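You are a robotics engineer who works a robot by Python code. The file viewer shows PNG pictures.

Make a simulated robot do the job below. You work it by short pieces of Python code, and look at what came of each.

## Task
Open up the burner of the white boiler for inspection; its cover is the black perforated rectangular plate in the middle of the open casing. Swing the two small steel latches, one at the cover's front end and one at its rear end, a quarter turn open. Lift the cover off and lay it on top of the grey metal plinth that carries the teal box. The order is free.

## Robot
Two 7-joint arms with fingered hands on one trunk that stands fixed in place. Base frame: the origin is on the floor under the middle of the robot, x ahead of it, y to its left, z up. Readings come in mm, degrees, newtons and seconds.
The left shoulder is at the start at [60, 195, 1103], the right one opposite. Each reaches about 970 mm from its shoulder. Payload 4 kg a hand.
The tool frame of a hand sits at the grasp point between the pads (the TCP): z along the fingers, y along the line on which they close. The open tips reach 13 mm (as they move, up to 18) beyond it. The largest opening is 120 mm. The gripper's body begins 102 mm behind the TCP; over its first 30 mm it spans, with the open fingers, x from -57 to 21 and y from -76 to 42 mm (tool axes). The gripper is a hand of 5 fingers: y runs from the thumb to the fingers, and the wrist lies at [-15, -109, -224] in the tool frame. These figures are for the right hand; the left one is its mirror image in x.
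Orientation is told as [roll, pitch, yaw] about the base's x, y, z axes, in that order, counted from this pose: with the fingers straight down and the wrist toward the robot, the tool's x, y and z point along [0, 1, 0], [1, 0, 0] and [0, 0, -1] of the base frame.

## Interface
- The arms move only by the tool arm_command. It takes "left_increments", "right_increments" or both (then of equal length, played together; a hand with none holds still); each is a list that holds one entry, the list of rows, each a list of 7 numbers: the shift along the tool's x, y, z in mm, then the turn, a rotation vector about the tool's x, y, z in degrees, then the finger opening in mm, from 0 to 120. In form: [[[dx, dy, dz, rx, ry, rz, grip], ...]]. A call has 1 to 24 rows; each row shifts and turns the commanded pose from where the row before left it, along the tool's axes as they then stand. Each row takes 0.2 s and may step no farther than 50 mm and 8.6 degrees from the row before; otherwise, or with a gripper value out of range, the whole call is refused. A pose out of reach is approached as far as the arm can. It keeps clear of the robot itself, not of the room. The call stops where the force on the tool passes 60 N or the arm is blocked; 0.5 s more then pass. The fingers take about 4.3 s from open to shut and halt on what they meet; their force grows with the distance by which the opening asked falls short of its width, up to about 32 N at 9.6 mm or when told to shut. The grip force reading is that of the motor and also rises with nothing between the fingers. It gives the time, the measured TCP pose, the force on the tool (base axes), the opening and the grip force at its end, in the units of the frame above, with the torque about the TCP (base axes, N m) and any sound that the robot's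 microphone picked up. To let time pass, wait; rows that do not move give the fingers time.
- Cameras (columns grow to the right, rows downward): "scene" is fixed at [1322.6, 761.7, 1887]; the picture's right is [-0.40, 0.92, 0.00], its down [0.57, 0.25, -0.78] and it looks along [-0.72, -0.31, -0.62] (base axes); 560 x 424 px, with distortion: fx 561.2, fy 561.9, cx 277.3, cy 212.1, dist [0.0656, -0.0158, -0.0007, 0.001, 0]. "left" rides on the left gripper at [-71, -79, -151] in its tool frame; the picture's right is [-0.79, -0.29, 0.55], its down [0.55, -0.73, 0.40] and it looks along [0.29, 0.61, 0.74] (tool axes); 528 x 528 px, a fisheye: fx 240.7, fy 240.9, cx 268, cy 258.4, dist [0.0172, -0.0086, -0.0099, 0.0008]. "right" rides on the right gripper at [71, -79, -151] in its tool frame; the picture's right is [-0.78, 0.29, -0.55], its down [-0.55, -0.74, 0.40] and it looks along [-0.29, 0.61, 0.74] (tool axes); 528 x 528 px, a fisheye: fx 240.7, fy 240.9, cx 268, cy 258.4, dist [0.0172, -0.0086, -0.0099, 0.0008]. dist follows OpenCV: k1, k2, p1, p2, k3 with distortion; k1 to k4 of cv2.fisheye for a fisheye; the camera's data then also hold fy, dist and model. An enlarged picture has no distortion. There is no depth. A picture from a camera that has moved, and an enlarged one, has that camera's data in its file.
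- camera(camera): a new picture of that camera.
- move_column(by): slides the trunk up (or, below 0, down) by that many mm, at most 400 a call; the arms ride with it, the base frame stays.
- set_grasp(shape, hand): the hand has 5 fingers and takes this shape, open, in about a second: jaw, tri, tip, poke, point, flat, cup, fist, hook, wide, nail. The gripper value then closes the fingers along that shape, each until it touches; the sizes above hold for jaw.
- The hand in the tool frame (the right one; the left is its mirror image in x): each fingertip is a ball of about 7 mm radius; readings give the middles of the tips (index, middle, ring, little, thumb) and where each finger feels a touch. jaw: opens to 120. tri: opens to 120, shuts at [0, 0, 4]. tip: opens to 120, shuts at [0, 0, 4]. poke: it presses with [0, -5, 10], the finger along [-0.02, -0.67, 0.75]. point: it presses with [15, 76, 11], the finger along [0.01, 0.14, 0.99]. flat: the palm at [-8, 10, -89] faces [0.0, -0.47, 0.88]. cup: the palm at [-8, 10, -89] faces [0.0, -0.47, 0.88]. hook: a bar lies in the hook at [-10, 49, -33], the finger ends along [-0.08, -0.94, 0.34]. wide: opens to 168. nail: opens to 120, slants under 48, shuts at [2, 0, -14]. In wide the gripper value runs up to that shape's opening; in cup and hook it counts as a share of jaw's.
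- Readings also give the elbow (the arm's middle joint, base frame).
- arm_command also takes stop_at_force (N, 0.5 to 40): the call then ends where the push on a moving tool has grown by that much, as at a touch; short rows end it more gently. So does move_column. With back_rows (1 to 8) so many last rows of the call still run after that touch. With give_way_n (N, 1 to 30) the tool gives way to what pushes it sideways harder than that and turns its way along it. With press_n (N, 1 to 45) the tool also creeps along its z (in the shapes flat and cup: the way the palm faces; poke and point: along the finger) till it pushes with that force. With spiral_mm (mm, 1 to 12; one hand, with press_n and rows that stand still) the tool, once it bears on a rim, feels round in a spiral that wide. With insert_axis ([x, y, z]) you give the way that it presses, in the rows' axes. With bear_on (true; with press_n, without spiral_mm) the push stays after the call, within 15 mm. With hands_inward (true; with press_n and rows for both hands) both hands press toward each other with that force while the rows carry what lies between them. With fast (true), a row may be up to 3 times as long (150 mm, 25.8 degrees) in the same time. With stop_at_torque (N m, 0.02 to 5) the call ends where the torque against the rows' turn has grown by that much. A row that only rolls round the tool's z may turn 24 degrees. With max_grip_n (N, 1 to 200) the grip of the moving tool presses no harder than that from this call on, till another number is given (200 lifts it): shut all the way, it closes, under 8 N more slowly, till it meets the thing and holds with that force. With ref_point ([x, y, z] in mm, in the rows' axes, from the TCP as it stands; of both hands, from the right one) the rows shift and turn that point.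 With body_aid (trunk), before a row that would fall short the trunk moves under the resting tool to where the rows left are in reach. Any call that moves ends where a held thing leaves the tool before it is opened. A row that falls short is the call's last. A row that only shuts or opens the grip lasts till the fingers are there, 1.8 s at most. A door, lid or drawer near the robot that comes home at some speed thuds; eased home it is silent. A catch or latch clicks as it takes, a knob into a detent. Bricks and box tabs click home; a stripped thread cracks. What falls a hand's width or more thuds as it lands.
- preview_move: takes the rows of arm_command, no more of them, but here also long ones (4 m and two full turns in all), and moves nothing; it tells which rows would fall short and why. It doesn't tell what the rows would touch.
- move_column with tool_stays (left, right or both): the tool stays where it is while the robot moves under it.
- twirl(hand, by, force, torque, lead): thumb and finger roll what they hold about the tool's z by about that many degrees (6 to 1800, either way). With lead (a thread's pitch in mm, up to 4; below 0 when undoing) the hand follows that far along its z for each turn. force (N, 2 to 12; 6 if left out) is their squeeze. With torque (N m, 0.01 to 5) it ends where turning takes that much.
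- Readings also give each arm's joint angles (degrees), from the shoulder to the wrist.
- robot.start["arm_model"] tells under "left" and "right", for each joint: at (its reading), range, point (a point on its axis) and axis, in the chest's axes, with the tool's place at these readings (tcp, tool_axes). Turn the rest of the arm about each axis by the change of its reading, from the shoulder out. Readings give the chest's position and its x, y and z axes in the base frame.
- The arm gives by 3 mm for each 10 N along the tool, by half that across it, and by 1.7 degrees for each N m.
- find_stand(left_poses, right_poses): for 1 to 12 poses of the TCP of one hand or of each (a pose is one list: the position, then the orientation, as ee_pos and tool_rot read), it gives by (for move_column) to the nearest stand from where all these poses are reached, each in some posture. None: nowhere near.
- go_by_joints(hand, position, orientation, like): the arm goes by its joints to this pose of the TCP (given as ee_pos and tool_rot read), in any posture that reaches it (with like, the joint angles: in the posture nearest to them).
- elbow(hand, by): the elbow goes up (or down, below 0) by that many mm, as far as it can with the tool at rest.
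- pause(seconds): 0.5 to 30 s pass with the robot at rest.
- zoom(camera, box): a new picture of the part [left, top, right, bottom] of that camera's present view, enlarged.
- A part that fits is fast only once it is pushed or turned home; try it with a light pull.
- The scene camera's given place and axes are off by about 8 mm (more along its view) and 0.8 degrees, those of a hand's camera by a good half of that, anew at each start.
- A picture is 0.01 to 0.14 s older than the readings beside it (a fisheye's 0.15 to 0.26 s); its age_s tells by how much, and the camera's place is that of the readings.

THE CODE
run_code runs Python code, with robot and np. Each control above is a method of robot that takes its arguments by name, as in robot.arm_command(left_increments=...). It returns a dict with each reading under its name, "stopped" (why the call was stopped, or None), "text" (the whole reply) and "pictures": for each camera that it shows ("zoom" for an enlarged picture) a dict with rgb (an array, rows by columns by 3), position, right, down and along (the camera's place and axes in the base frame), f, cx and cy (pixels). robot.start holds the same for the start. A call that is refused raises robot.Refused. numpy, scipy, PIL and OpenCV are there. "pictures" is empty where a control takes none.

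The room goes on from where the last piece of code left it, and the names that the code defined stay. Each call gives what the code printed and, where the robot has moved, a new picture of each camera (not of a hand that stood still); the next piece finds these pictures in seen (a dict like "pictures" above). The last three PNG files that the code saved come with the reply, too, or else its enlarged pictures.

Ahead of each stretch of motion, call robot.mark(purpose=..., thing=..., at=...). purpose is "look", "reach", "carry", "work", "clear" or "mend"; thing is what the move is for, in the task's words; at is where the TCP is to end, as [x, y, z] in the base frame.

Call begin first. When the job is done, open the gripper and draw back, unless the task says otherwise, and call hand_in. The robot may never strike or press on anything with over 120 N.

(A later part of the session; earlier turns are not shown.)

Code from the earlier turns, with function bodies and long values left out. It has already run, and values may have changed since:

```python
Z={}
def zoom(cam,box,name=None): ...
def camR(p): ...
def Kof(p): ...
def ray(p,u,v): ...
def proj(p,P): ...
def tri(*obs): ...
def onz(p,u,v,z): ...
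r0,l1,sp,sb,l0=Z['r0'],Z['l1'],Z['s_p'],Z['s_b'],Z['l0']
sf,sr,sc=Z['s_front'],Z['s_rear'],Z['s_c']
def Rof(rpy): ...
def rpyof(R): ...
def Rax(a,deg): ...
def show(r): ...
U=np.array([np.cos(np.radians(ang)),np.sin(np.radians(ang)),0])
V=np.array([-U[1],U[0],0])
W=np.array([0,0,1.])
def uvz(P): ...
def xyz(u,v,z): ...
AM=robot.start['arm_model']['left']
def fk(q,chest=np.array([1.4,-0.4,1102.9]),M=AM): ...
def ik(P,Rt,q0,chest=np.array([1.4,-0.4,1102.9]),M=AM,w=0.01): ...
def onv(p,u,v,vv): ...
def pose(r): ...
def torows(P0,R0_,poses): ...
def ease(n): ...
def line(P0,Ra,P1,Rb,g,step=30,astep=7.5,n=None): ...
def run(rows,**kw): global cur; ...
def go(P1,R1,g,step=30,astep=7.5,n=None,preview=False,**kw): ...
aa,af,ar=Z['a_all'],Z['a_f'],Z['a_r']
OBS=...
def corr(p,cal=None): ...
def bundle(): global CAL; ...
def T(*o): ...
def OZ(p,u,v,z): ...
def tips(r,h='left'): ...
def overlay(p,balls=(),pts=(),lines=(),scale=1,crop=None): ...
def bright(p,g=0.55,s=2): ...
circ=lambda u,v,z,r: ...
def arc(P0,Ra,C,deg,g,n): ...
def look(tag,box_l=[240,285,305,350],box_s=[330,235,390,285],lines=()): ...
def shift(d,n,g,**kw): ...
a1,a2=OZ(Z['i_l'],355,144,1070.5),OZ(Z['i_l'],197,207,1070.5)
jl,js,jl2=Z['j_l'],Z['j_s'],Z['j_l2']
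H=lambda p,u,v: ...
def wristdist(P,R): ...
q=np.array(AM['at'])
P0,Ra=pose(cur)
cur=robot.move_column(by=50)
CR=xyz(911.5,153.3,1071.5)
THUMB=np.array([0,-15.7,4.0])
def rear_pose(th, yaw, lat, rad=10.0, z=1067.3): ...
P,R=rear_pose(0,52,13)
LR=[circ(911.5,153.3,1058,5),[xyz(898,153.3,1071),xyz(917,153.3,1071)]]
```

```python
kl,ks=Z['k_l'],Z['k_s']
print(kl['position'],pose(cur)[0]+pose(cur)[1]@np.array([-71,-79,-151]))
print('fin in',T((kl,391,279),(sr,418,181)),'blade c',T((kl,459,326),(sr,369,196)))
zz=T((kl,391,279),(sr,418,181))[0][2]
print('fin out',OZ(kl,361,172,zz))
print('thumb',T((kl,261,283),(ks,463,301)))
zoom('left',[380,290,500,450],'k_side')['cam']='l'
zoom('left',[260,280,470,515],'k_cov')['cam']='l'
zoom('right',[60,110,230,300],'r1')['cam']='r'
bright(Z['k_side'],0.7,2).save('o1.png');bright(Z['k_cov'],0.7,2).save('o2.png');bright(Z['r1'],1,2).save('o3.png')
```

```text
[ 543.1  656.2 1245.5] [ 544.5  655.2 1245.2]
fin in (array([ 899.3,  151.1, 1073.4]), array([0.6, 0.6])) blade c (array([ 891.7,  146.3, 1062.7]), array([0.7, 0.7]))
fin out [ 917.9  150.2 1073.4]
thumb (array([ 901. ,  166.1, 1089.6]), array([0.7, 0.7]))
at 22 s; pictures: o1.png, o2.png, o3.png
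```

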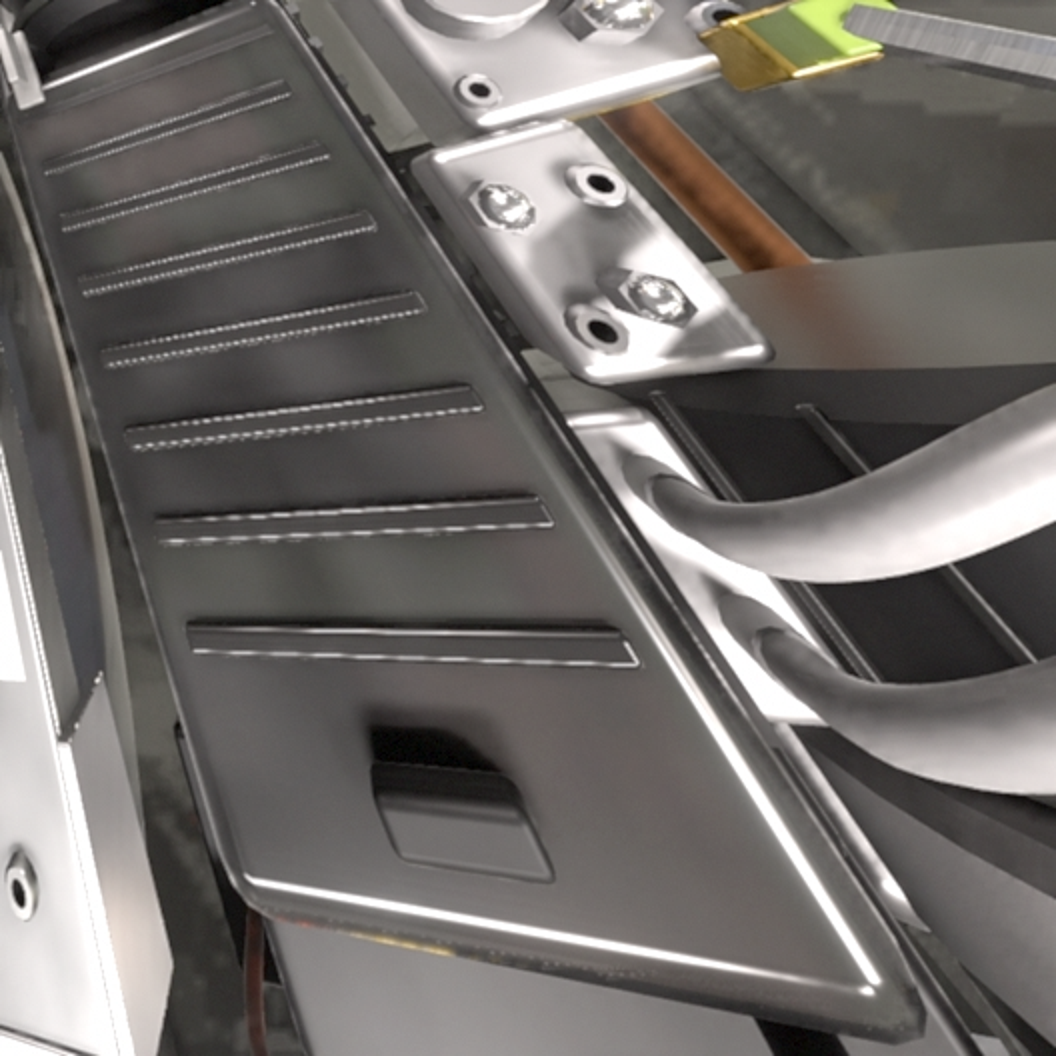

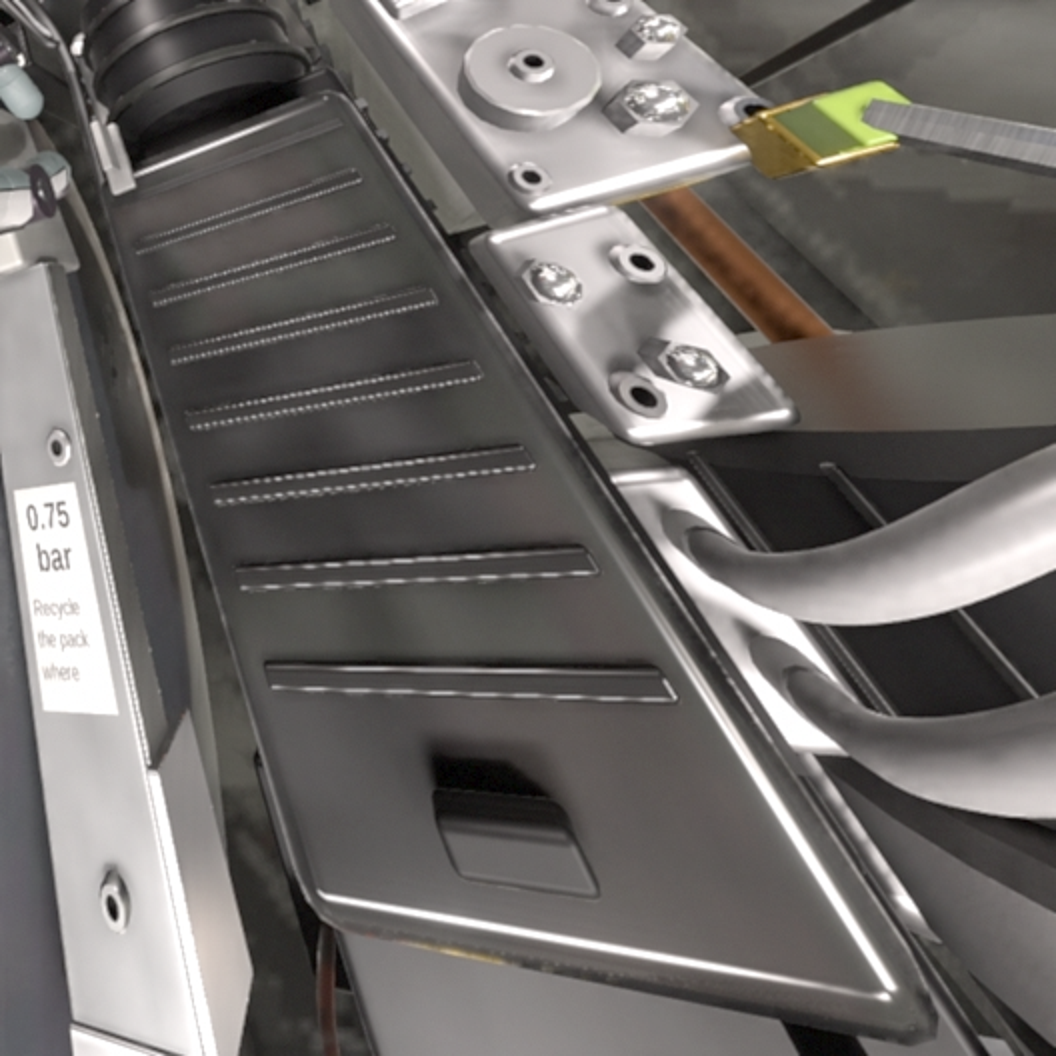

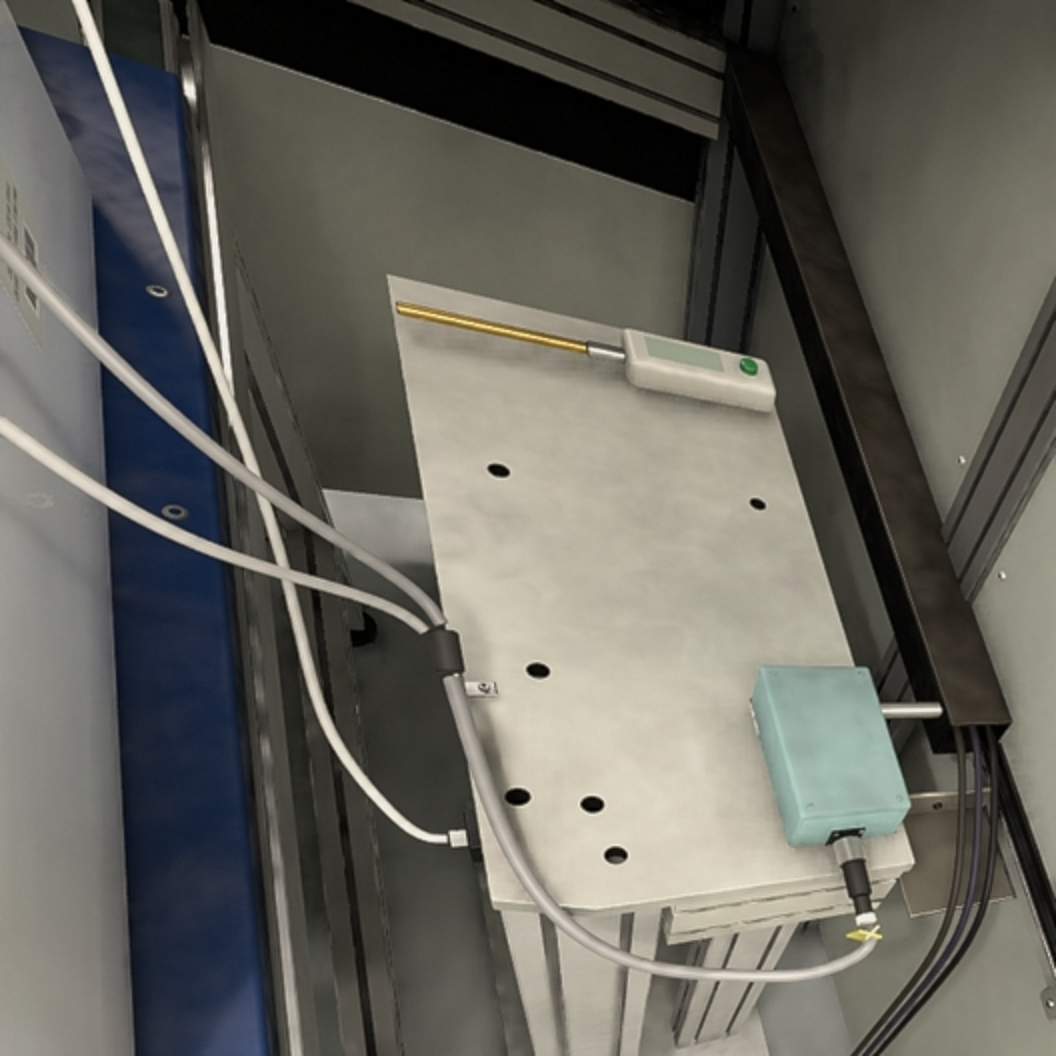

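```python
CR=xyz(912.8,151.6,1071.5); THUMB=np.array([-0.3,-16.2,4.4])
Pc,Rc=xyz(916.5,168,1093.8),Rof([0,0,52])
Pa,Ra_=rear_pose(0,52,12.5,z=1067.6)
ps1=line(Pc,Rc,Pa,Ra_,16,n=5)
sw=[(*rear_pose(th,52+th*0.5,lat,z=1067.6),16) for th,lat in [(0,9),(8,7.5),(19,7),(30,7),(42,7),(54,7),(66,7),(78,7),(86,7),(90,7)]]
print(robot.preview_move(left_increments=[torows(Pc,Rc,ps1+sw)])['text'])
robot.mark(purpose='reach',thing='rear latch',at=Pa.tolist())
run(torows(Pc,Rc,ps1),stop_at_force=6)
if not cur['stopped']:
    robot.mark(purpose='work',thing='rear latch',at=sw[-1][0].tolist())
    run(torows(Pa,Ra_,sw[:4]),stop_at_force=10)
print(uvz(tips(cur))[[0,4]],uvz(cur['left_wrist_force']),uvz(sw[3][0]))
LR=[circ(912.8,151.6,1059,5),[xyz(899,151.6,1072),xyz(918,151.6,1072)]]
look('m',box_l=[240,275,320,355],box_s=[395,285,465,340],lines=LR)
```

```text
every row is in reach
left fingertips at the last pose, as now bent (base frame): [[543.0, 767.0, 1069.0], [538.0, 744.0, 1129.0], [522.0, 739.0, 1139.0], [509.0, 736.0, 1146.0], [547.0, 736.0, 1069.0]]
t 24.1 stopped None
  left_ee_pos [538.7, 763.2, 1072.7]
  left_tool_rot [0.0, -0.1, 51.8]
  left_wrist_force [0.8, 0.2, 0.2]
  left_wrist_torque [0.01, -0.02, 0.01]
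  left_grip_width 17.2
  left_finger_force 0.0
  left_shape tip
  left_fingertips [[-0.3, 14.7, 4.0], [7.3, -7.3, -56.6], [24.3, -10.2, -66.3], [37.0, -10.6, -72.6], [-0.6, -16.4, 4.6]]
  left_joint angles [14.0, 44.2, -55.9, 55.7, 28.9, 40.9, -7.3]
  left_elbow [304.1, 362.4, 1344.8]
  chest position [2.0, 1.5, 1153.1]
  uvz [ 919.2  166.8 1072.7]
   ["left joints allow a turn about the tool's z of: [50.0, -60.0]"]
t 25.5 stopped None
  left_ee_pos [539.4, 755.7, 1073.6]
  left_tool_rot [0.0, 0.2, 66.8]
  left_wrist_force [-3.4, 2.0, -0.5]
  left_wrist_torque [-0.01, -0.01, -0.07]
  left_grip_width 15.9
  left_finger_force 0.1
  left_shape tip
  left_fingertips [[-0.3, 14.7, 4.0], [7.3, -7.3, -56.6], [24.3, -10.2, -66.3], [37.0, -10.6, -72.6], [1.9, -14.5, 3.8]]
  left_touch [None, None, None, None, [-4.1, -15.6, 3.3]]
  left_joint angles [8.1, 49.5, -66.1, 57.2, 25.9, 41.9, 12.9]
  left_elbow [331.4, 340.4, 1335.2]
  chest position [1.7, 1.8, 1153.1]
  uvz [ 914.4  160.9 1073.6]
   ["left joints allow a turn about the tool's z of: [70.0, -50.0]"]
[[ 928.1  166.2 1069.5]
 [ 900.3  157.2 1069.9]] [-1.   3.8 -0.5] [ 915.5  159.1 1072. ]
at 26 s; pictures: scene, left, o1.png, o2.png
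```

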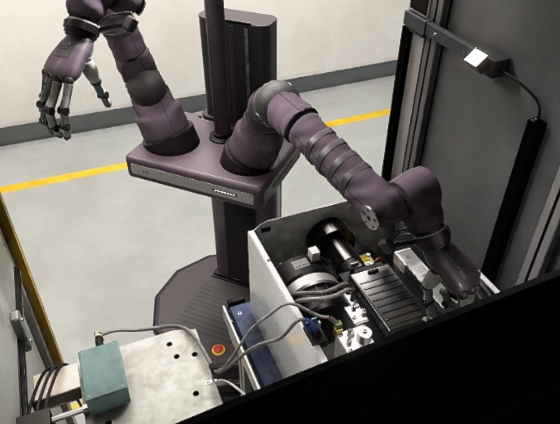

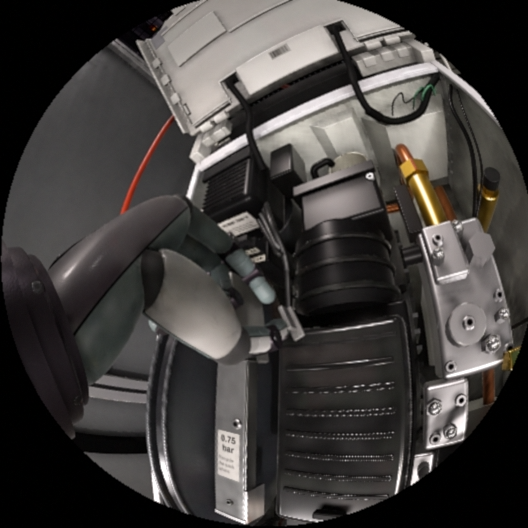

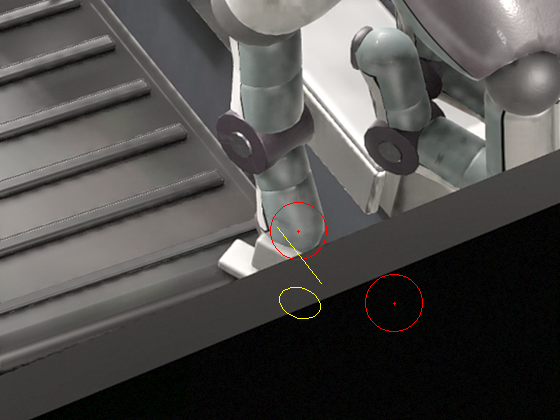

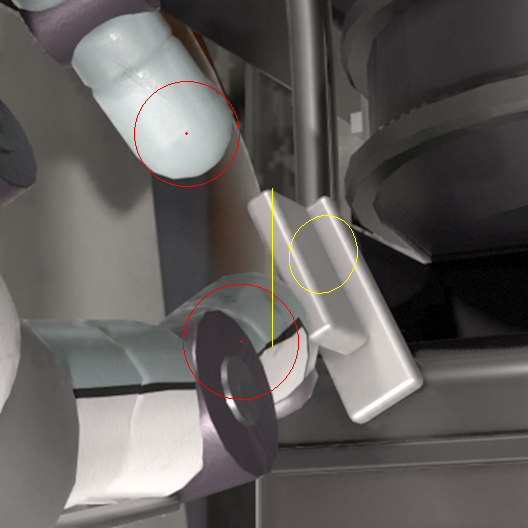

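```python
a1,a2=OZ(Z['m_l'],258,198,1072.5),OZ(Z['m_l'],322,334,1072.5); print(a1,a2,np.degrees(np.arctan2(*(a1-a2)[[1,0]])))
sw2=[(*rear_pose(th,52+th*0.5,6.5,rad=9.3,z=1066.6),16) for th in (39,51,63,75,86,94,97)]
robot.mark(purpose='work',thing='rear latch',at=sw2[-1][0].tolist())
run(torows(sw[3][0],sw[3][1],sw2),stop_at_force=8)
print(uvz(tips(cur))[[0,4]],uvz(cur['left_wrist_force']),uvz(sw2[-1][0]))
look('n',box_l=[235,270,320,355],box_s=[395,285,465,340],lines=LR)
```

```text
[ 917.   153.4 1072.5] [ 899.8  144.7 1072.5] 26.89888020857567
t 27.9 stopped None
  left_ee_pos [543.5, 752.3, 1072.4]
  left_tool_rot [0.0, 0.4, 100.3]
  left_wrist_force [-2.6, -1.4, -0.4]
  left_wrist_torque [0.02, 0.0, -0.09]
  left_grip_width 18.2
  left_finger_force 0.0
  left_shape tip
  left_fingertips [[-0.3, 14.7, 4.0], [7.3, -7.3, -56.6], [24.3, -10.2, -66.3], [37.0, -10.6, -72.6], [-0.3, -16.8, 4.0]]
  left_touch [None, None, None, None, [-4.9, -13.5, 3.1]]
  left_joint angles [9.9, 61.8, -77.1, 44.5, 20.4, 60.9, 54.4]
  left_elbow [361.6, 332.0, 1271.8]
  chest position [1.9, 1.2, 1153.1]
  uvz [ 914.9  155.6 1072.4]
   ["left joints allow a turn about the tool's z of: [100.0, -20.0]", 'heard: click']
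[[ 923.4  167.6 1068.3]
 [ 905.7  141.5 1068.5]] [-2.8  0.8 -0.4] [ 916.3  155.2 1071. ]
at 28 s; pictures: scene, left, o1.png, o2.png
```

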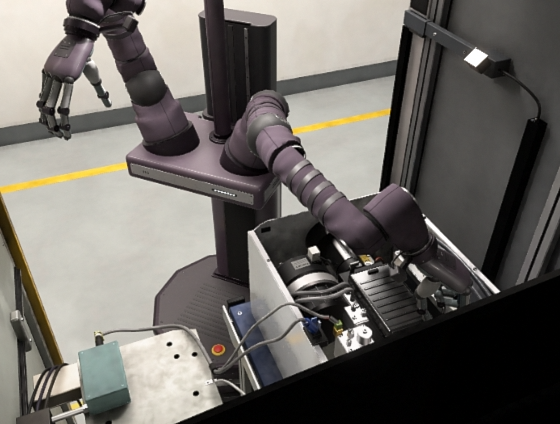

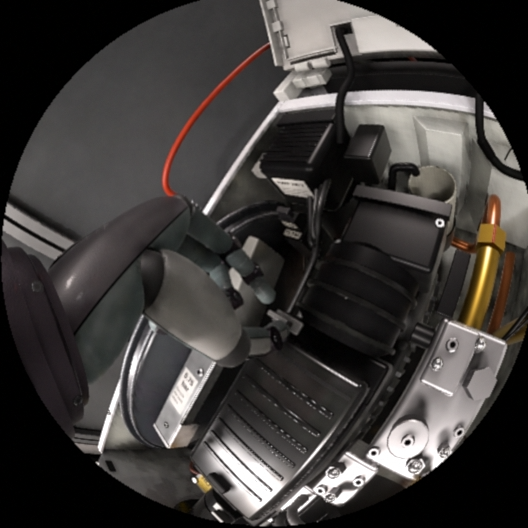

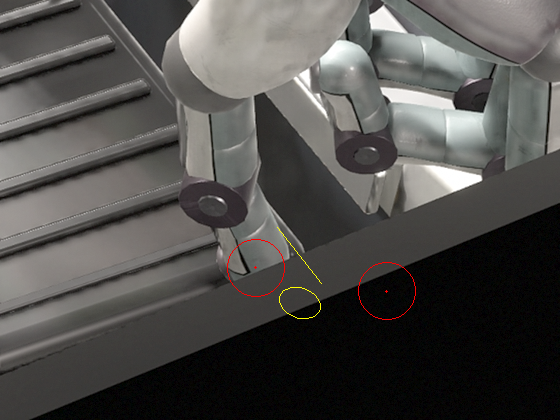

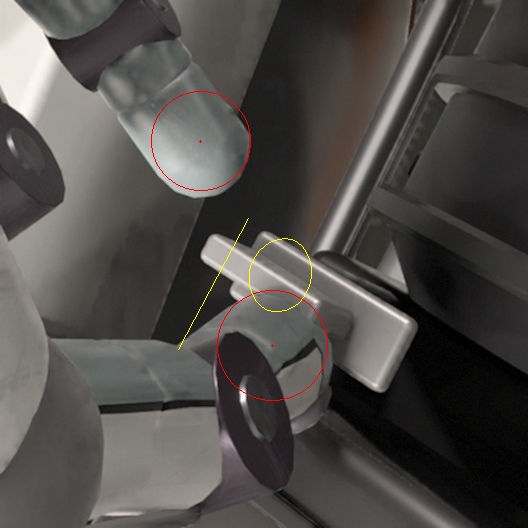

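```python
a1,a2=OZ(Z['n_l'],214,236,1072.5),OZ(Z['n_l'],320,296,1072.5); print(a1,a2,np.degrees(np.arctan2(*(a1-a2)[[1,0]])))
print('blade',[OZ(Z['n_l'],*x,1062) for x in [(262,233),(418,323),(385,392)]])
kd,kc,r1=Z['k_side'],Z['k_cov'],Z['r1']
for n,o in {'nut1':[H(kd,507,206),H(js,598,425)],'nut3':[H(kd,660,297),H(js,503,378)],'screwA':[H(kd,598,331),H(js,531,374)],'screwB':[H(kd,600,184),H(js,511,480)],
 'block rear-left':[H(kd,430,160),H(js,638,513)],'block front-right':[H(kd,762,353),H(js,420,398)],'block front-left':[H(kd,597,368),H(js,540,360)],
 'rib1R':[H(kd,631,650),H(js,568,169)],'rib4R':[H(kd,420,301),H(js,681,328)],'rib7R':[H(kd,288,90),H(js,808,503)],'rib1L':[H(kd,191,638),H(js,875,78)],'rib4L':[H(kd,105,360),H(js,998,231)],
 'hose2foot':[H(kd,668,495),H(js,491,297)],'barcorner':[H(kc,152,768),H(Z['s_cov'],692,95)],'barscrew2':[H(kc,57,447),H(Z['s_cov'],920,290)],
 'knobRR':[H(kd,522,805),H(Z['s_cov'],330,172)]}.items(): print(n,*T(*o))
for z in (1052,1045,1038):
    print(z,'right edge',[OZ(*H(kd,*x),z)[:2] for x in [(400,190),(522,370),(765,730)]],'left edge',[OZ(*H(kd,*x),z)[:2] for x in [(50,250),(130,535),(215,830)]])
ak=Z['a_k']
for x in [(300,700),(600,562),(820,483)]: print('left bottom edge',uvz(onv(corr(ak),*H(ak,*x)[1:],164)))
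for x in [(520,270),(620,395),(760,600)]: print('right bottom edge',uvz(onv(corr(js),*H(js,*x)[1:],67.5)))
for x in [(425,640),(470,830),(520,1020)]: print('right bottom edge l',uvz(onv(corr(jl),*H(jl,*x)[1:],67.5)))
print('plinth',[OZ(*H(r1,*x),900) for x in [(388,275),(494,902),(914,862),(778,412),(497,688)]])
print('teal',[OZ(*H(r1,*x),950) for x in [(760,667),(868,667),(908,800),(800,815)]], T(H(r1,868,667),(l1,237,159),(sp,151,345)),T(H(r1,760,667),(l1,221,203),(sp,249,326)))
print('duct',T(H(r1,950,725),(l1,290,125)),T(H(r1,1010,723),(l1,290,105)))
print('holes',T(H(r1,538,670),(l1,191,298),(sp,409,343)),T(H(r1,757,504),(l1,138,210)))
zoom('left',[185,325,400,525],'n_cov')['cam']='l'
bright(Z['n_cov'],0.7,2).save('o1.png')
```

```text
[ 913.7  154.8 1072.5] [ 914.5  136.4 1072.5] 92.61222612800313
blade [array([ 916.6,  155.5, 1062. ]), array([ 917.3,  128.5, 1062. ]), array([ 907.9,  128.1, 1062. ])]
nut1 [ 834.9   48.5 1057.9] [0.2 0.2]
nut3 [ 815.5   36.3 1057.3] [0.5 0.5]
screwA [ 810.    47.  1048.4] [0.2 0.2]
screwB [ 835.    29.  1049.1] [0.4 0.4]
block rear-left [ 847.3   53.4 1041.7] [0.1 0.1]
block front-right [ 802.6   24.8 1042.3] [0.4 0.4]
block front-left [ 804.4   51.5 1045.9] [1. 1.]
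rib1R [ 770.9   75.  1062.6] [0.1 0.1]
rib4R [ 821.4   75.  1063.2] [0. 0.]
rib7R [ 871.6   76.3 1061.6] [0.4 0.4]
rib1L [ 770.5  151.8 1062.6] [0.2 0.2]
rib4L [ 820.3  152.5 1062.2] [0.1 0.1]
hose2foot [ 782.7   52.8 1042.1] [0.5 0.5]
barcorner [ 752.1  192.6 1057.4] [0.3 0.3]
barscrew2 [ 819.1  205.4 1057.1] [0.2 0.2]
knobRR [ 756.   101.7 1069.4] [0.5 0.5]
1052 right edge [array([842.5,  64.8]), array([805.9,  64. ]), array([758.6,  63.1])] left edge [array([848.8, 163.5]), array([783.6, 163.7]), array([739.9, 163.4])]
1045 right edge [array([842.5,  64.1]), array([804.5,  63.2]), array([755.6,  62.3])] left edge [array([849. , 166.3]), array([781.5, 166.5]), array([736.2, 166.2])]
1038 right edge [array([842.5,  63.4]), array([803.2,  62.5]), array([752.6,  61.5])] left edge [array([849.2, 169.1]), array([779.3, 169.4]), array([732.5, 169. ])]
left bottom edge [ 847.5  164.  1000.8]
left bottom edge [ 779.2  164.  1027.3]
left bottom edge [ 757.5  164.  1003.7]
right bottom edge [ 769.    67.5 1031.9]
right bottom edge [ 813.9   67.5 1037.7]
right bottom edge [ 874.1   67.5 1038. ]
right bottom edge l [ 857.1   67.5 1044.7]
right bottom edge l [ 798.2   67.5 1043.7]
right bottom edge l [ 752.5   67.5 1040.3]
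plinth [array([1125.6, -243.2,  900. ]), array([ 622.4, -249.1,  900. ]), array([ 613. , -501.8,  900. ]), array([1070. , -497.2,  900. ]), array([ 770.6, -266.5,  900. ])]
teal [array([ 757.6, -412.6,  950. ]), array([ 760. , -489.6,  950. ]), array([ 643.7, -490.2,  950. ]), array([ 638.9, -413.8,  950. ])] (array([ 755.1, -485.5,  957.3]), array([1. , 0.4, 0.6])) (array([ 758.6, -411.8,  950.6]), array([1.4, 2.2, 2.8]))
duct (array([ 697.9, -537.6,  955.3]), array([5., 5.])) (array([ 725.7, -614.7,  918.8]), array([0.2, 0.2]))
holes (array([ 787.1, -288.1,  898.9]), array([1.6, 1. , 1.2])) (array([ 961.5, -458.5,  896.5]), array([1.1, 1.1]))
at 28 s; pictures: o1.png
```

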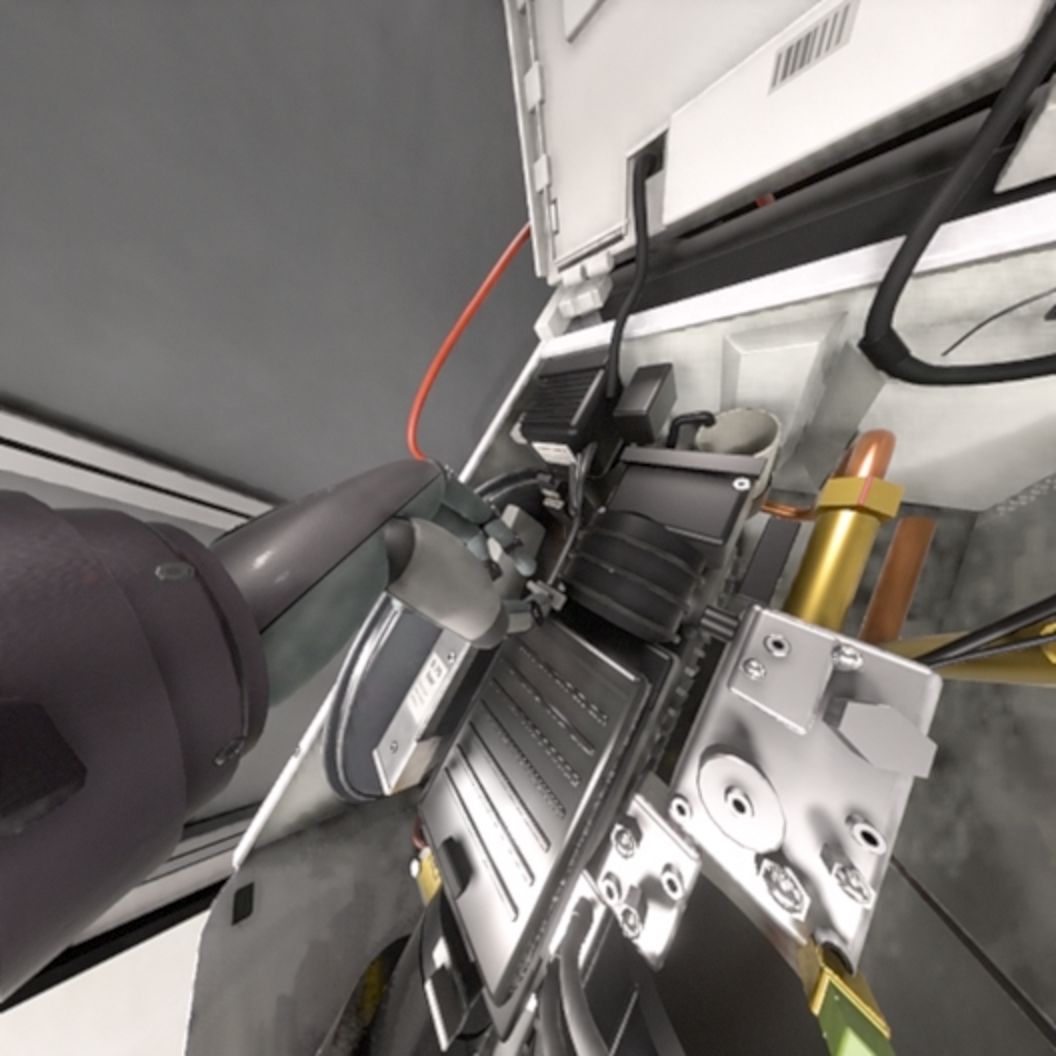

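```python
P0,Ra=pose(cur); RG=Rof([0,0,134.5]); RP=Rof([0,0,44.5])
for u,v in [(828,-348),(840,-352),(850,-355)]:
    ps=[(P0+25*W-8*U,Ra,20),(xyz(797,114,1100),RG,108),(xyz(797,114,1052),RG,108),(xyz(797,114,1175),RG,108),(xyz(765,-100,1180),Rof([0,0,90]),108),(xyz(790,-340,1100),RP,108),(xyz(u,v,990),RP,108),(xyz(u,v,912),RP,108)]
    print(u,v,robot.preview_move(left_increments=[torows(P0,Ra,ps)])['text'])
```

```text
828 -348 every row is in reach
left fingertips at the last pose, as now bent (base frame): [[847.0, 345.0, 905.0], [826.0, 334.0, 965.0], [813.0, 344.0, 975.0], [803.0, 352.0, 982.0], [825.0, 322.0, 905.0]]
840 -352 every row is in reach
left fingertips at the last pose, as now bent (base frame): [[859.0, 350.0, 905.0], [838.0, 340.0, 965.0], [824.0, 349.0, 975.0], [814.0, 358.0, 982.0], [836.0, 328.0, 905.0]]
850 -355 every row is in reach
left fingertips at the last pose, as now bent (base frame): [[868.0, 355.0, 905.0], [847.0, 345.0, 965.0], [833.0, 354.0, 975.0], [824.0, 363.0, 982.0], [845.0, 333.0, 905.0]]
at 28 s; pictures: scene
```

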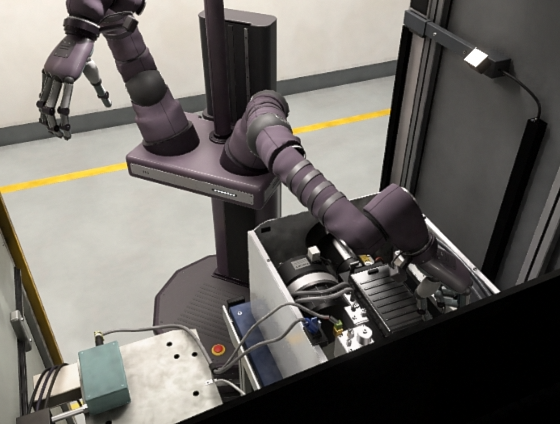

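```python
from scipy.interpolate import PchipInterpolator
def path(wps,step=30,astep=7.5):
    # wps: rows of (u,v,z,yaw); smooth curve, eased at both ends
    w=np.array(wps,float); sc_=np.array([1/step]*3+[1/astep])
    cost=lambda d:np.maximum(np.linalg.norm(d[:,:3],axis=1)/step,abs(d[:,3])/astep)
    t=np.r_[0,np.cumsum(cost(np.diff(w,axis=0)))]; f=PchipInterpolator(t,w); tt=np.linspace(0,t[-1],2000); ww=f(tt)
    s=np.r_[0,np.cumsum(cost(np.diff(ww,axis=0)))]; n=1
    while np.diff(np.r_[0,ease(n)]).max()*s[-1]>1: n+=1
    return f(np.interp(ease(n)*s[-1],s,tt))
def toposes(ws,g): return [(xyz(*w[:3]),Rof([0,0,w[3]]),g) for w in ws]
Pc,Rc,_=sw2[-1]
ws=path([[*uvz(Pc),100.5],[908,153,1092,101.5],[860,137,1104,117],[797,114,1102,134.5]],step=18,astep=6)
ps=toposes(ws,120); ps[0]=(ps[0][0],ps[0][1],18)
print(ws)
robot.mark(purpose='reach',thing='burner cover',at=xyz(797,114,1051).tolist())
run(torows(Pc,Rc,ps))
Pc,Rc,_=ps[-1]
cur=robot.set_grasp(shape='tri',hand='left'); show(cur); print(uvz(tips(cur)))
CV=[[xyz(u,v,1056) for u,v in [(730,64),(902,64),(902,164),(730,164),(730,64)]]]
look('p',box_l=[190,220,390,450],box_s=[320,225,450,335],lines=CV)
```

```text
[[ 914.9  154.9 1077.6  100.6]
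 [ 909.7  153.5 1090.1  101.3]
 [ 895.7  149.2 1098.1  104.9]
 [ 880.   143.9 1102.   110.3]
 [ 864.   138.4 1103.9  115.7]
 [ 848.   132.8 1104.   120.6]
 [ 832.   127.  1103.8  125.1]
 [ 816.   121.2 1103.3  129.5]
 [ 803.3  116.4 1102.5  132.9]
 [ 797.   114.  1102.   134.5]]
t 30.5 stopped None
  left_ee_pos [489.1, 638.5, 1101.6]
  left_tool_rot [0.2, 0.0, 134.3]
  left_wrist_force [0.1, 0.6, 0.0]
  left_wrist_torque [-0.01, 0.01, 0.0]
  left_grip_width 112.5
  left_finger_force 0.0
  left_shape tip
  left_fingertips [[-0.1, 67.0, 5.2], [7.3, -7.3, -56.6], [24.3, -10.2, -66.3], [37.0, -10.6, -72.6], [-0.1, -67.0, 0.4]]
  left_joint angles [-8.8, 64.8, -91.4, 63.5, 20.3, 77.8, 81.8]
  left_elbow [380.6, 238.4, 1297.0]
  chest position [2.5, 1.8, 1152.5]
  uvz [ 796.4  112.6 1101.6]
   ["left joints allow a turn about the tool's z of: [200.0, -40.0]"]
t 31.7 stopped None
  left_ee_pos [488.7, 638.9, 1101.7]
  left_tool_rot [0.2, 0.0, 134.2]
  left_wrist_force [-0.3, 0.0, 0.3]
  left_wrist_torque [0.03, 0.01, 0.01]
  left_grip_width 110.9
  left_finger_force 0.0
  left_shape tri
  left_fingertips [[-7.5, 66.7, 5.2], [8.9, 63.8, 5.2], [24.3, -10.2, -66.3], [37.0, -10.6, -72.6], [-0.1, -67.0, 0.4]]
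  left_joint angles [-8.7, 64.7, -91.4, 63.5, 20.3, 77.8, 81.7]
  left_elbow [380.6, 238.4, 1297.0]
  chest position [2.5, 1.8, 1152.5]
[[ 804.2  179.8 1096.5]
 [ 787.8  177.  1096.5]
 [ 772.3  103.1 1168.1]
 [ 759.6  102.8 1174.4]
 [ 796.1   46.2 1101.3]]
at 33 s; pictures: scene, left, o1.png, o2.png
```

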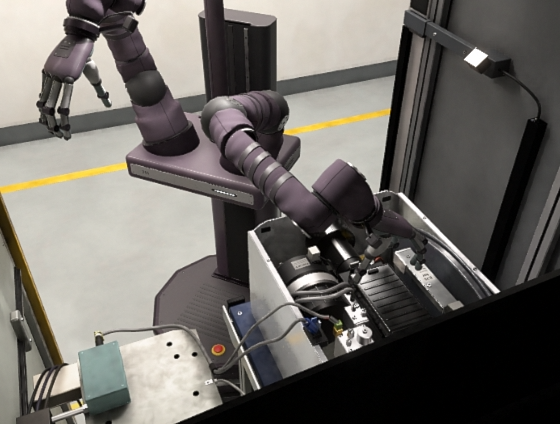

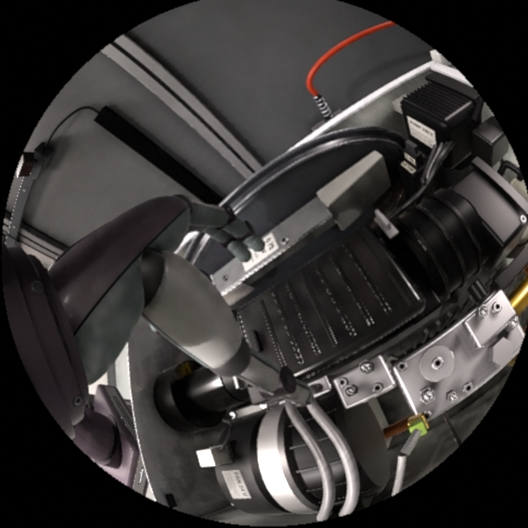

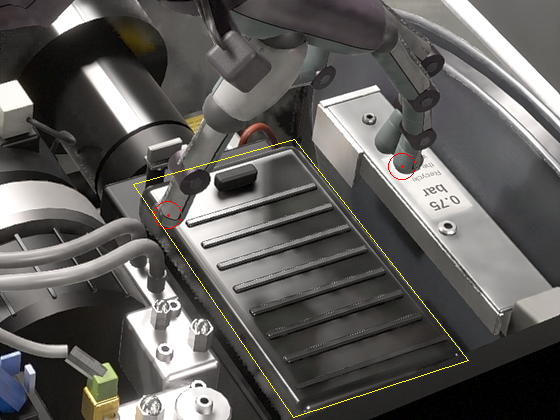

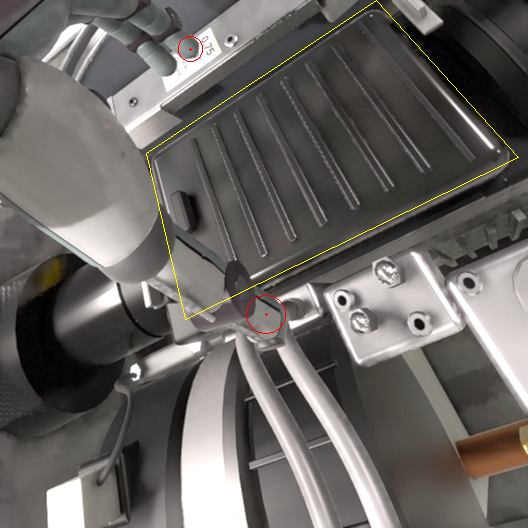

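```python
pl=Z['p_l']
print('screwA',T((pl,343,299),H(js,531,374)),'nut1',T((pl,386,272),H(js,598,425)),'rib1R',T((pl,263,254),H(js,604,222)),'rib4R',T((pl,324,223),H(js,681,328)),'rib4L',T((pl,262,95),H(js,998,231)))
zoom('left',[270,335,380,425],'q_l')['cam']='l'
zoom('scene',[325,235,390,325],'q_s')['cam']='s'
G=[circ(796.5,53.5,1047.5,7),[xyz(740,64,1053),xyz(890,64,1053),xyz(890,64,1040),xyz(740,64,1040)],[xyz(796.5,53.5,1047.5),xyz(796.5,53.5,1130)]]
for n,f in (('q_l','o1.png'),('q_s','o2.png')):
    b2=dict(Z[n]); b2['rgb']=np.array(bright(b2,g=0.6,s=1)); overlay(b2,tips(cur)[[4]],lines=G,scale=2).save(f)
```

```text
screwA (array([ 810.7,   45.7, 1050. ]), array([0.9, 0.9])) nut1 (array([ 834.7,   47.7, 1058.2]), array([1., 1.])) rib1R (array([ 787.6,   74.1, 1062.9]), array([0.8, 0.8])) rib4R (array([ 821.5,   73.9, 1063.8]), array([0.8, 0.8])) rib4L (array([ 821.7,  150.3, 1063.3]), array([1.4, 1.4]))
at 35 s; pictures: o1.png, o2.png
```

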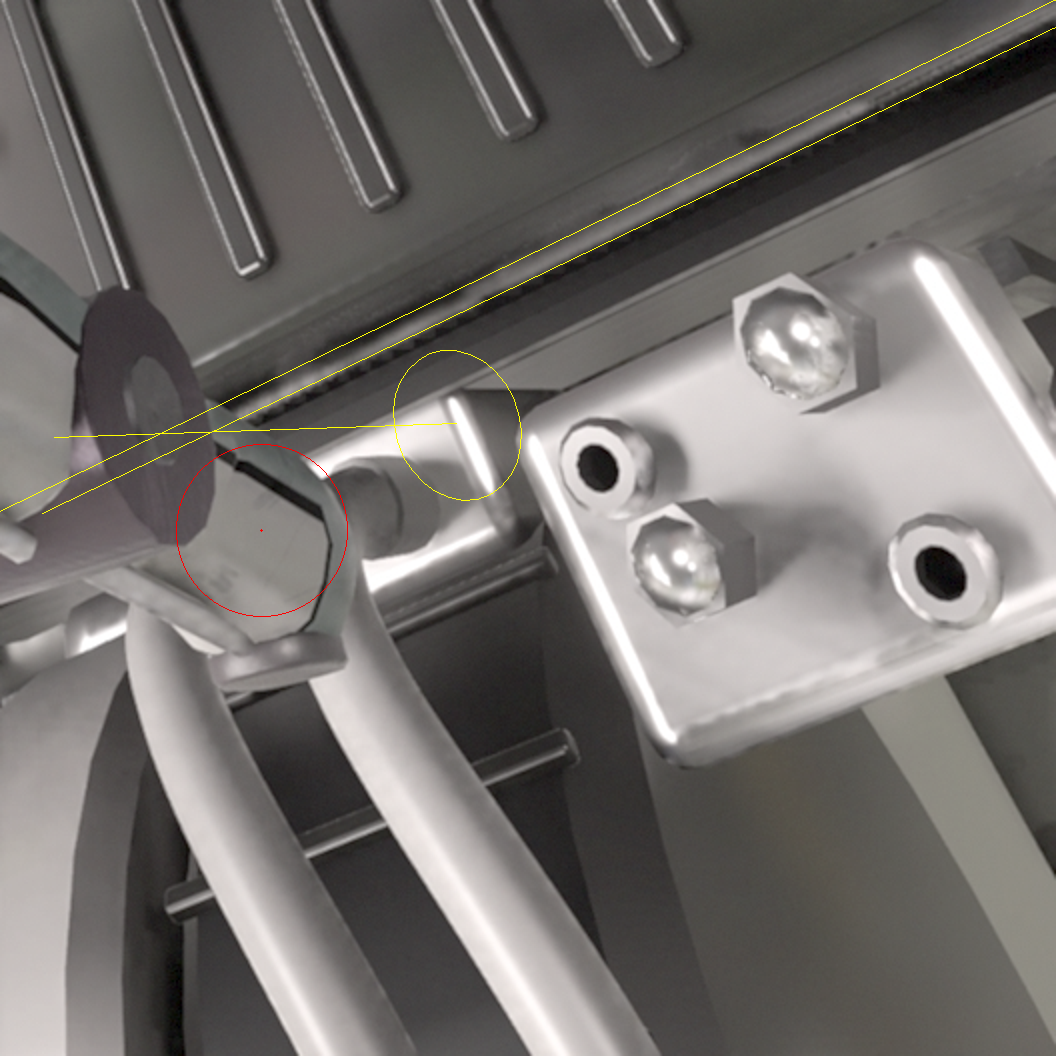

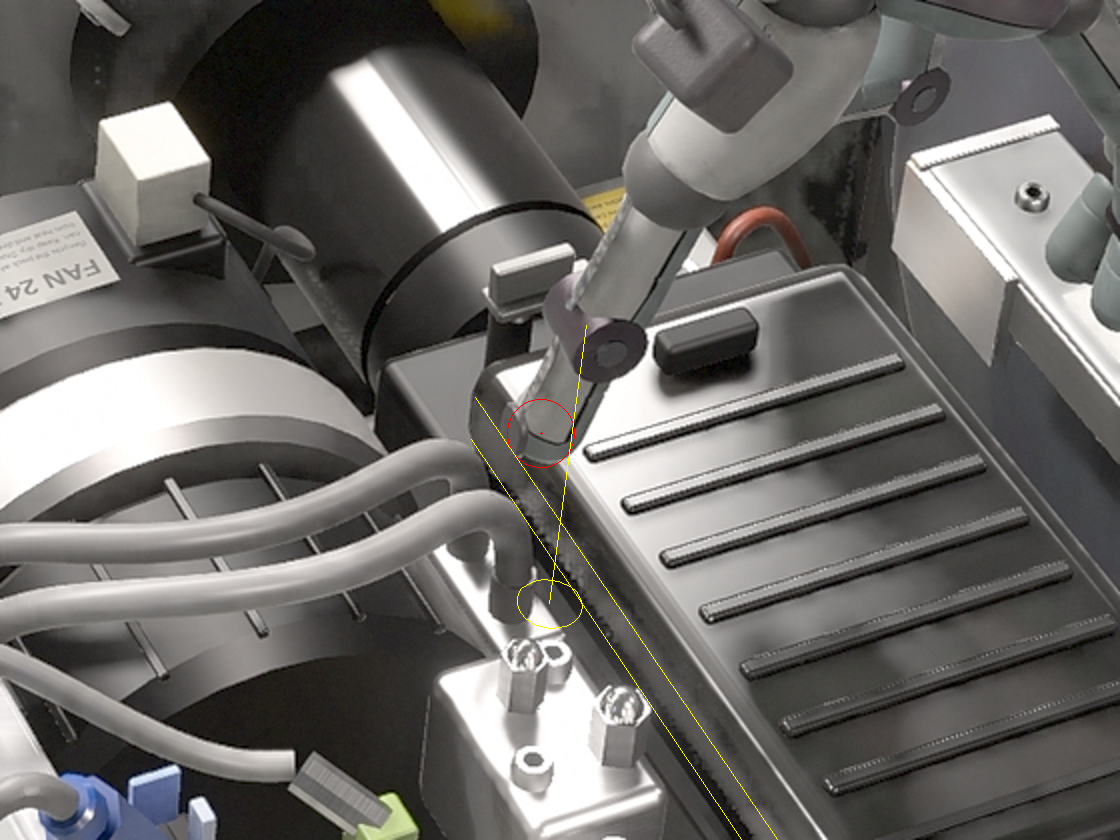

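```python
RG=Rax(U,2)@Rof([0,0,134.5]); PG=xyz(796.5,114,1049.5)
robot.mark(purpose='reach',thing='burner cover',at=PG.tolist())
run(torows(Pc,Rc,line(Pc,Rc,PG,RG,112,n=7)),stop_at_force=5)
print(uvz(tips(cur)))
look('s',box_l=[190,200,390,430],box_s=[320,235,450,335],lines=CV)
```

```text
t 38.3 stopped None
  left_ee_pos [488.0, 639.5, 1052.7]
  left_tool_rot [-0.3, -1.8, 134.2]
  left_wrist_force [0.1, -0.1, 0.2]
  left_wrist_torque [-0.05, -0.06, 0.04]
  left_grip_width 115.0
  left_finger_force 0.1
  left_shape tri
  left_fingertips [[-8.3, 63.2, 4.8], [8.2, 64.0, 5.6], [24.3, -10.2, -66.3], [37.0, -10.6, -72.6], [0.5, -64.1, 3.4]]
  left_touch [None, None, None, None, [-2.9, -63.8, 9.3]]
  left_joint angles [-8.6, 69.9, -90.9, 67.6, 22.8, 72.6, 83.3]
  left_elbow [392.1, 225.4, 1271.9]
  chest position [2.5, 1.8, 1152.9]
  uvz [ 796.3  114.1 1052.7]
   ["left joints allow a turn about the tool's z of: [210.0, -40.0]"]
[[ 805.   177.4 1049.9]
 [ 788.5  178.3 1049.1]
 [ 771.6  101.9 1118.5]
 [ 758.9  101.4 1124.7]
 [ 795.5   50.1 1047.3]]
at 38 s; pictures: scene, left, o1.png, o2.png
```

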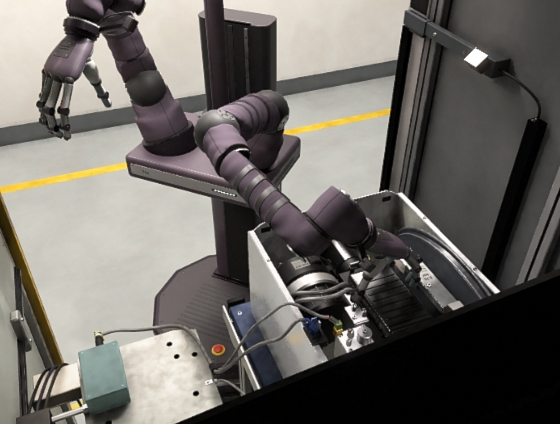

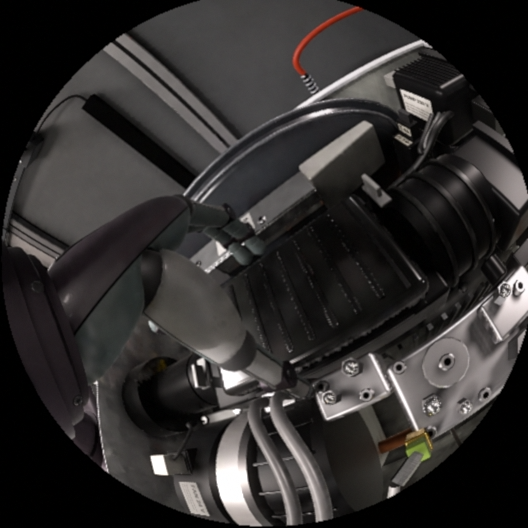

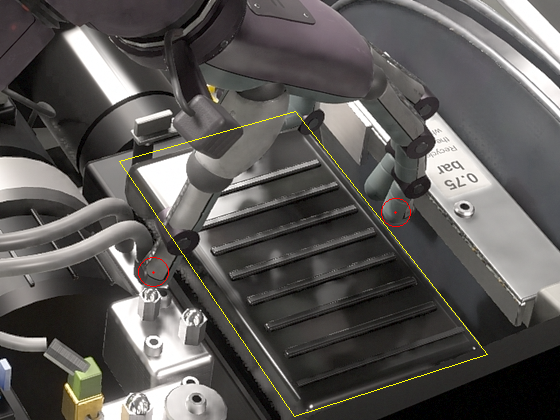

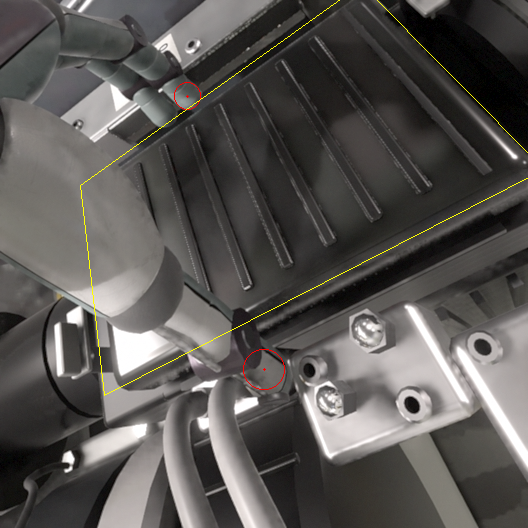

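```python
run([[0,0,0,0,0,0,85]]*2,max_grip_n=22)
print(uvz(tips(cur)))
def touches(r):
    P,R=pose(r); return [None if t is None else uvz(P+R@np.array(t)) for t in r.get('left_touch',[])]
print(touches(cur))
look('t',box_l=[190,200,390,430],box_s=[320,235,450,335],lines=CV)
```

```text
t 39.9 stopped None
  left_ee_pos [487.9, 639.4, 1052.5]
  left_tool_rot [-0.2, -1.8, 134.4]
  left_wrist_force [-0.3, -0.1, 1.9]
  left_mean force [-0.65, -0.15, 1.18]
  left_wrist_torque [-0.06, -0.05, -0.01]
  left_grip_width 96.6
  left_finger_force 21.8
  left_shape tri
  left_fingertips [[-8.7, 54.8, 5.3], [7.5, 55.2, 4.4], [24.3, -7.9, -76.2], [37.2, -8.1, -82.4], [-0.2, -54.2, 4.3]]
  left_touch [[-8.8, 50.9, 4.8], [7.5, 51.3, 3.3], None, None, [0.1, -48.9, 1.2]]
  left_joint angles [-8.6, 69.9, -90.8, 67.6, 22.8, 72.5, 83.3]
  left_elbow [392.1, 225.4, 1271.9]
  chest position [2.3, 1.7, 1152.9]
  uvz [ 796.2  114.1 1052.5]
   ["left joints allow a turn about the tool's z of: [210.0, -40.0]"]
[[ 805.   169.  1049. ]
 [ 788.8  169.4 1049.8]
 [ 771.6  103.8 1128.3]
 [ 758.7  103.5 1134.5]
 [ 796.3   60.  1046.5]]
[array([ 805.1,  165.1, 1049.3]), array([ 788.8,  165.5, 1050.8]), None, None, array([ 796. ,   65.2, 1049.8])]
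at 40 s; pictures: scene, left, o1.png, o2.png
```

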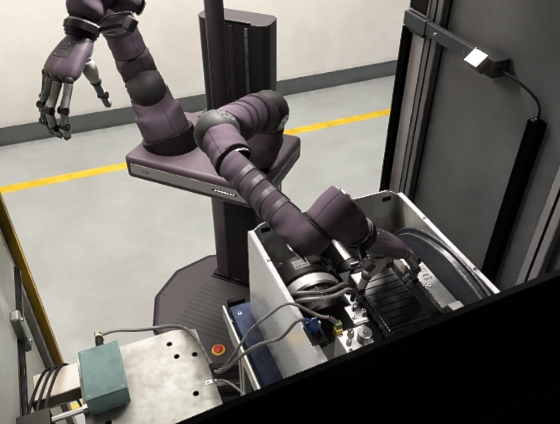

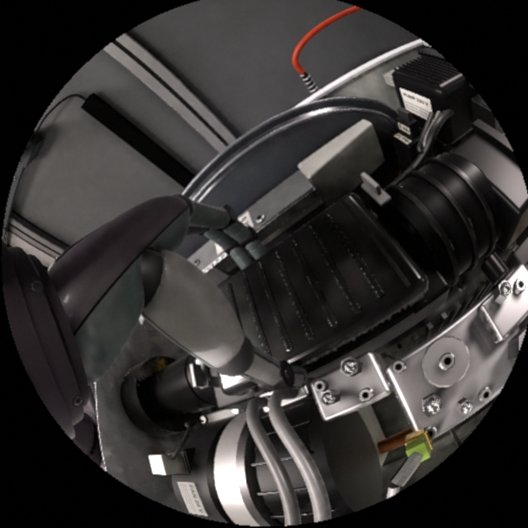

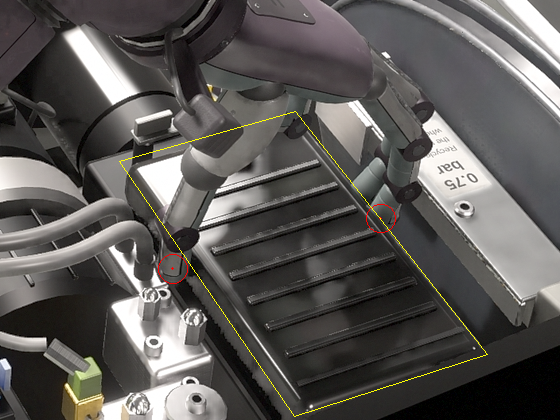

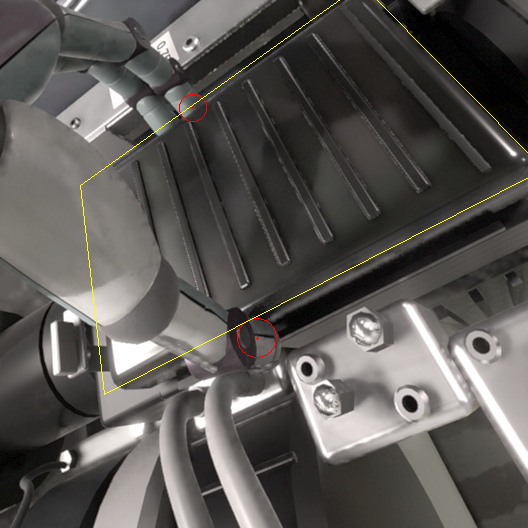

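```python
PP=xyz(838,-350,914)
robot.mark(purpose='carry',thing='burner cover',at=PP.tolist())
grasp_pose=pose(cur)
Pc,Rc=PG+45*W,RG
run(torows(PG,RG,[(PG+h*W,RG,85) for h in (3,8,15,25,35,45)]),stop_at_force=12)
print(touches(cur),uvz(cur['left_wrist_torque'])*1000)
look('u',box_l=[190,170,450,430],box_s=[320,215,460,335],lines=[[p+42*W for p in CV[0]]])
```

```text
t 41.2 stopped stopped in row 3 (left hand): the force on the tool changed by as much as was asked; the commanded pose now lies on the row's line, as far along as the tool got
  left_ee_pos [487.3, 638.6, 1051.9]
  left_tool_rot [0.0, -1.9, 134.2]
  left_wrist_force [-1.2, -0.4, -1.5]
  left_wrist_torque [-0.03, 0.01, 0.01]
  left_grip_width 96.7
  left_finger_force 22.2
  left_shape tri
  left_fingertips [[-8.7, 54.8, 5.3], [7.7, 55.1, 5.7], [23.9, -6.6, -77.8], [38.3, -6.9, -84.3], [-0.2, -54.2, 4.3]]
  left_touch [[-9.6, 51.0, 5.2], [9.3, 51.0, 4.9], None, None, [-0.2, -49.1, 0.7]]
  left_joint angles [-8.9, 69.7, -90.8, 67.8, 22.5, 72.5, 83.4]
  left_elbow [391.1, 226.0, 1274.1]
  chest position [2.6, 1.9, 1152.9]
  uvz [ 795.2  113.9 1051.9]
   ["left joints allow a turn about the tool's z of: [210.0, -40.0]", 'heard: pop', "stopped in row 3 (left hand): the force on the tool changed by as much as was asked; the commanded pose now lies on the row's line, as far along as the tool got"]
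[array([ 805. ,  165. , 1048.4]), array([ 786.1,  165.1, 1048.7]), None, None, array([ 795.1,   64.9, 1049.6])] [-14.4  28.2  10. ]
at 41 s; pictures: scene, o1.png, o2.png
```

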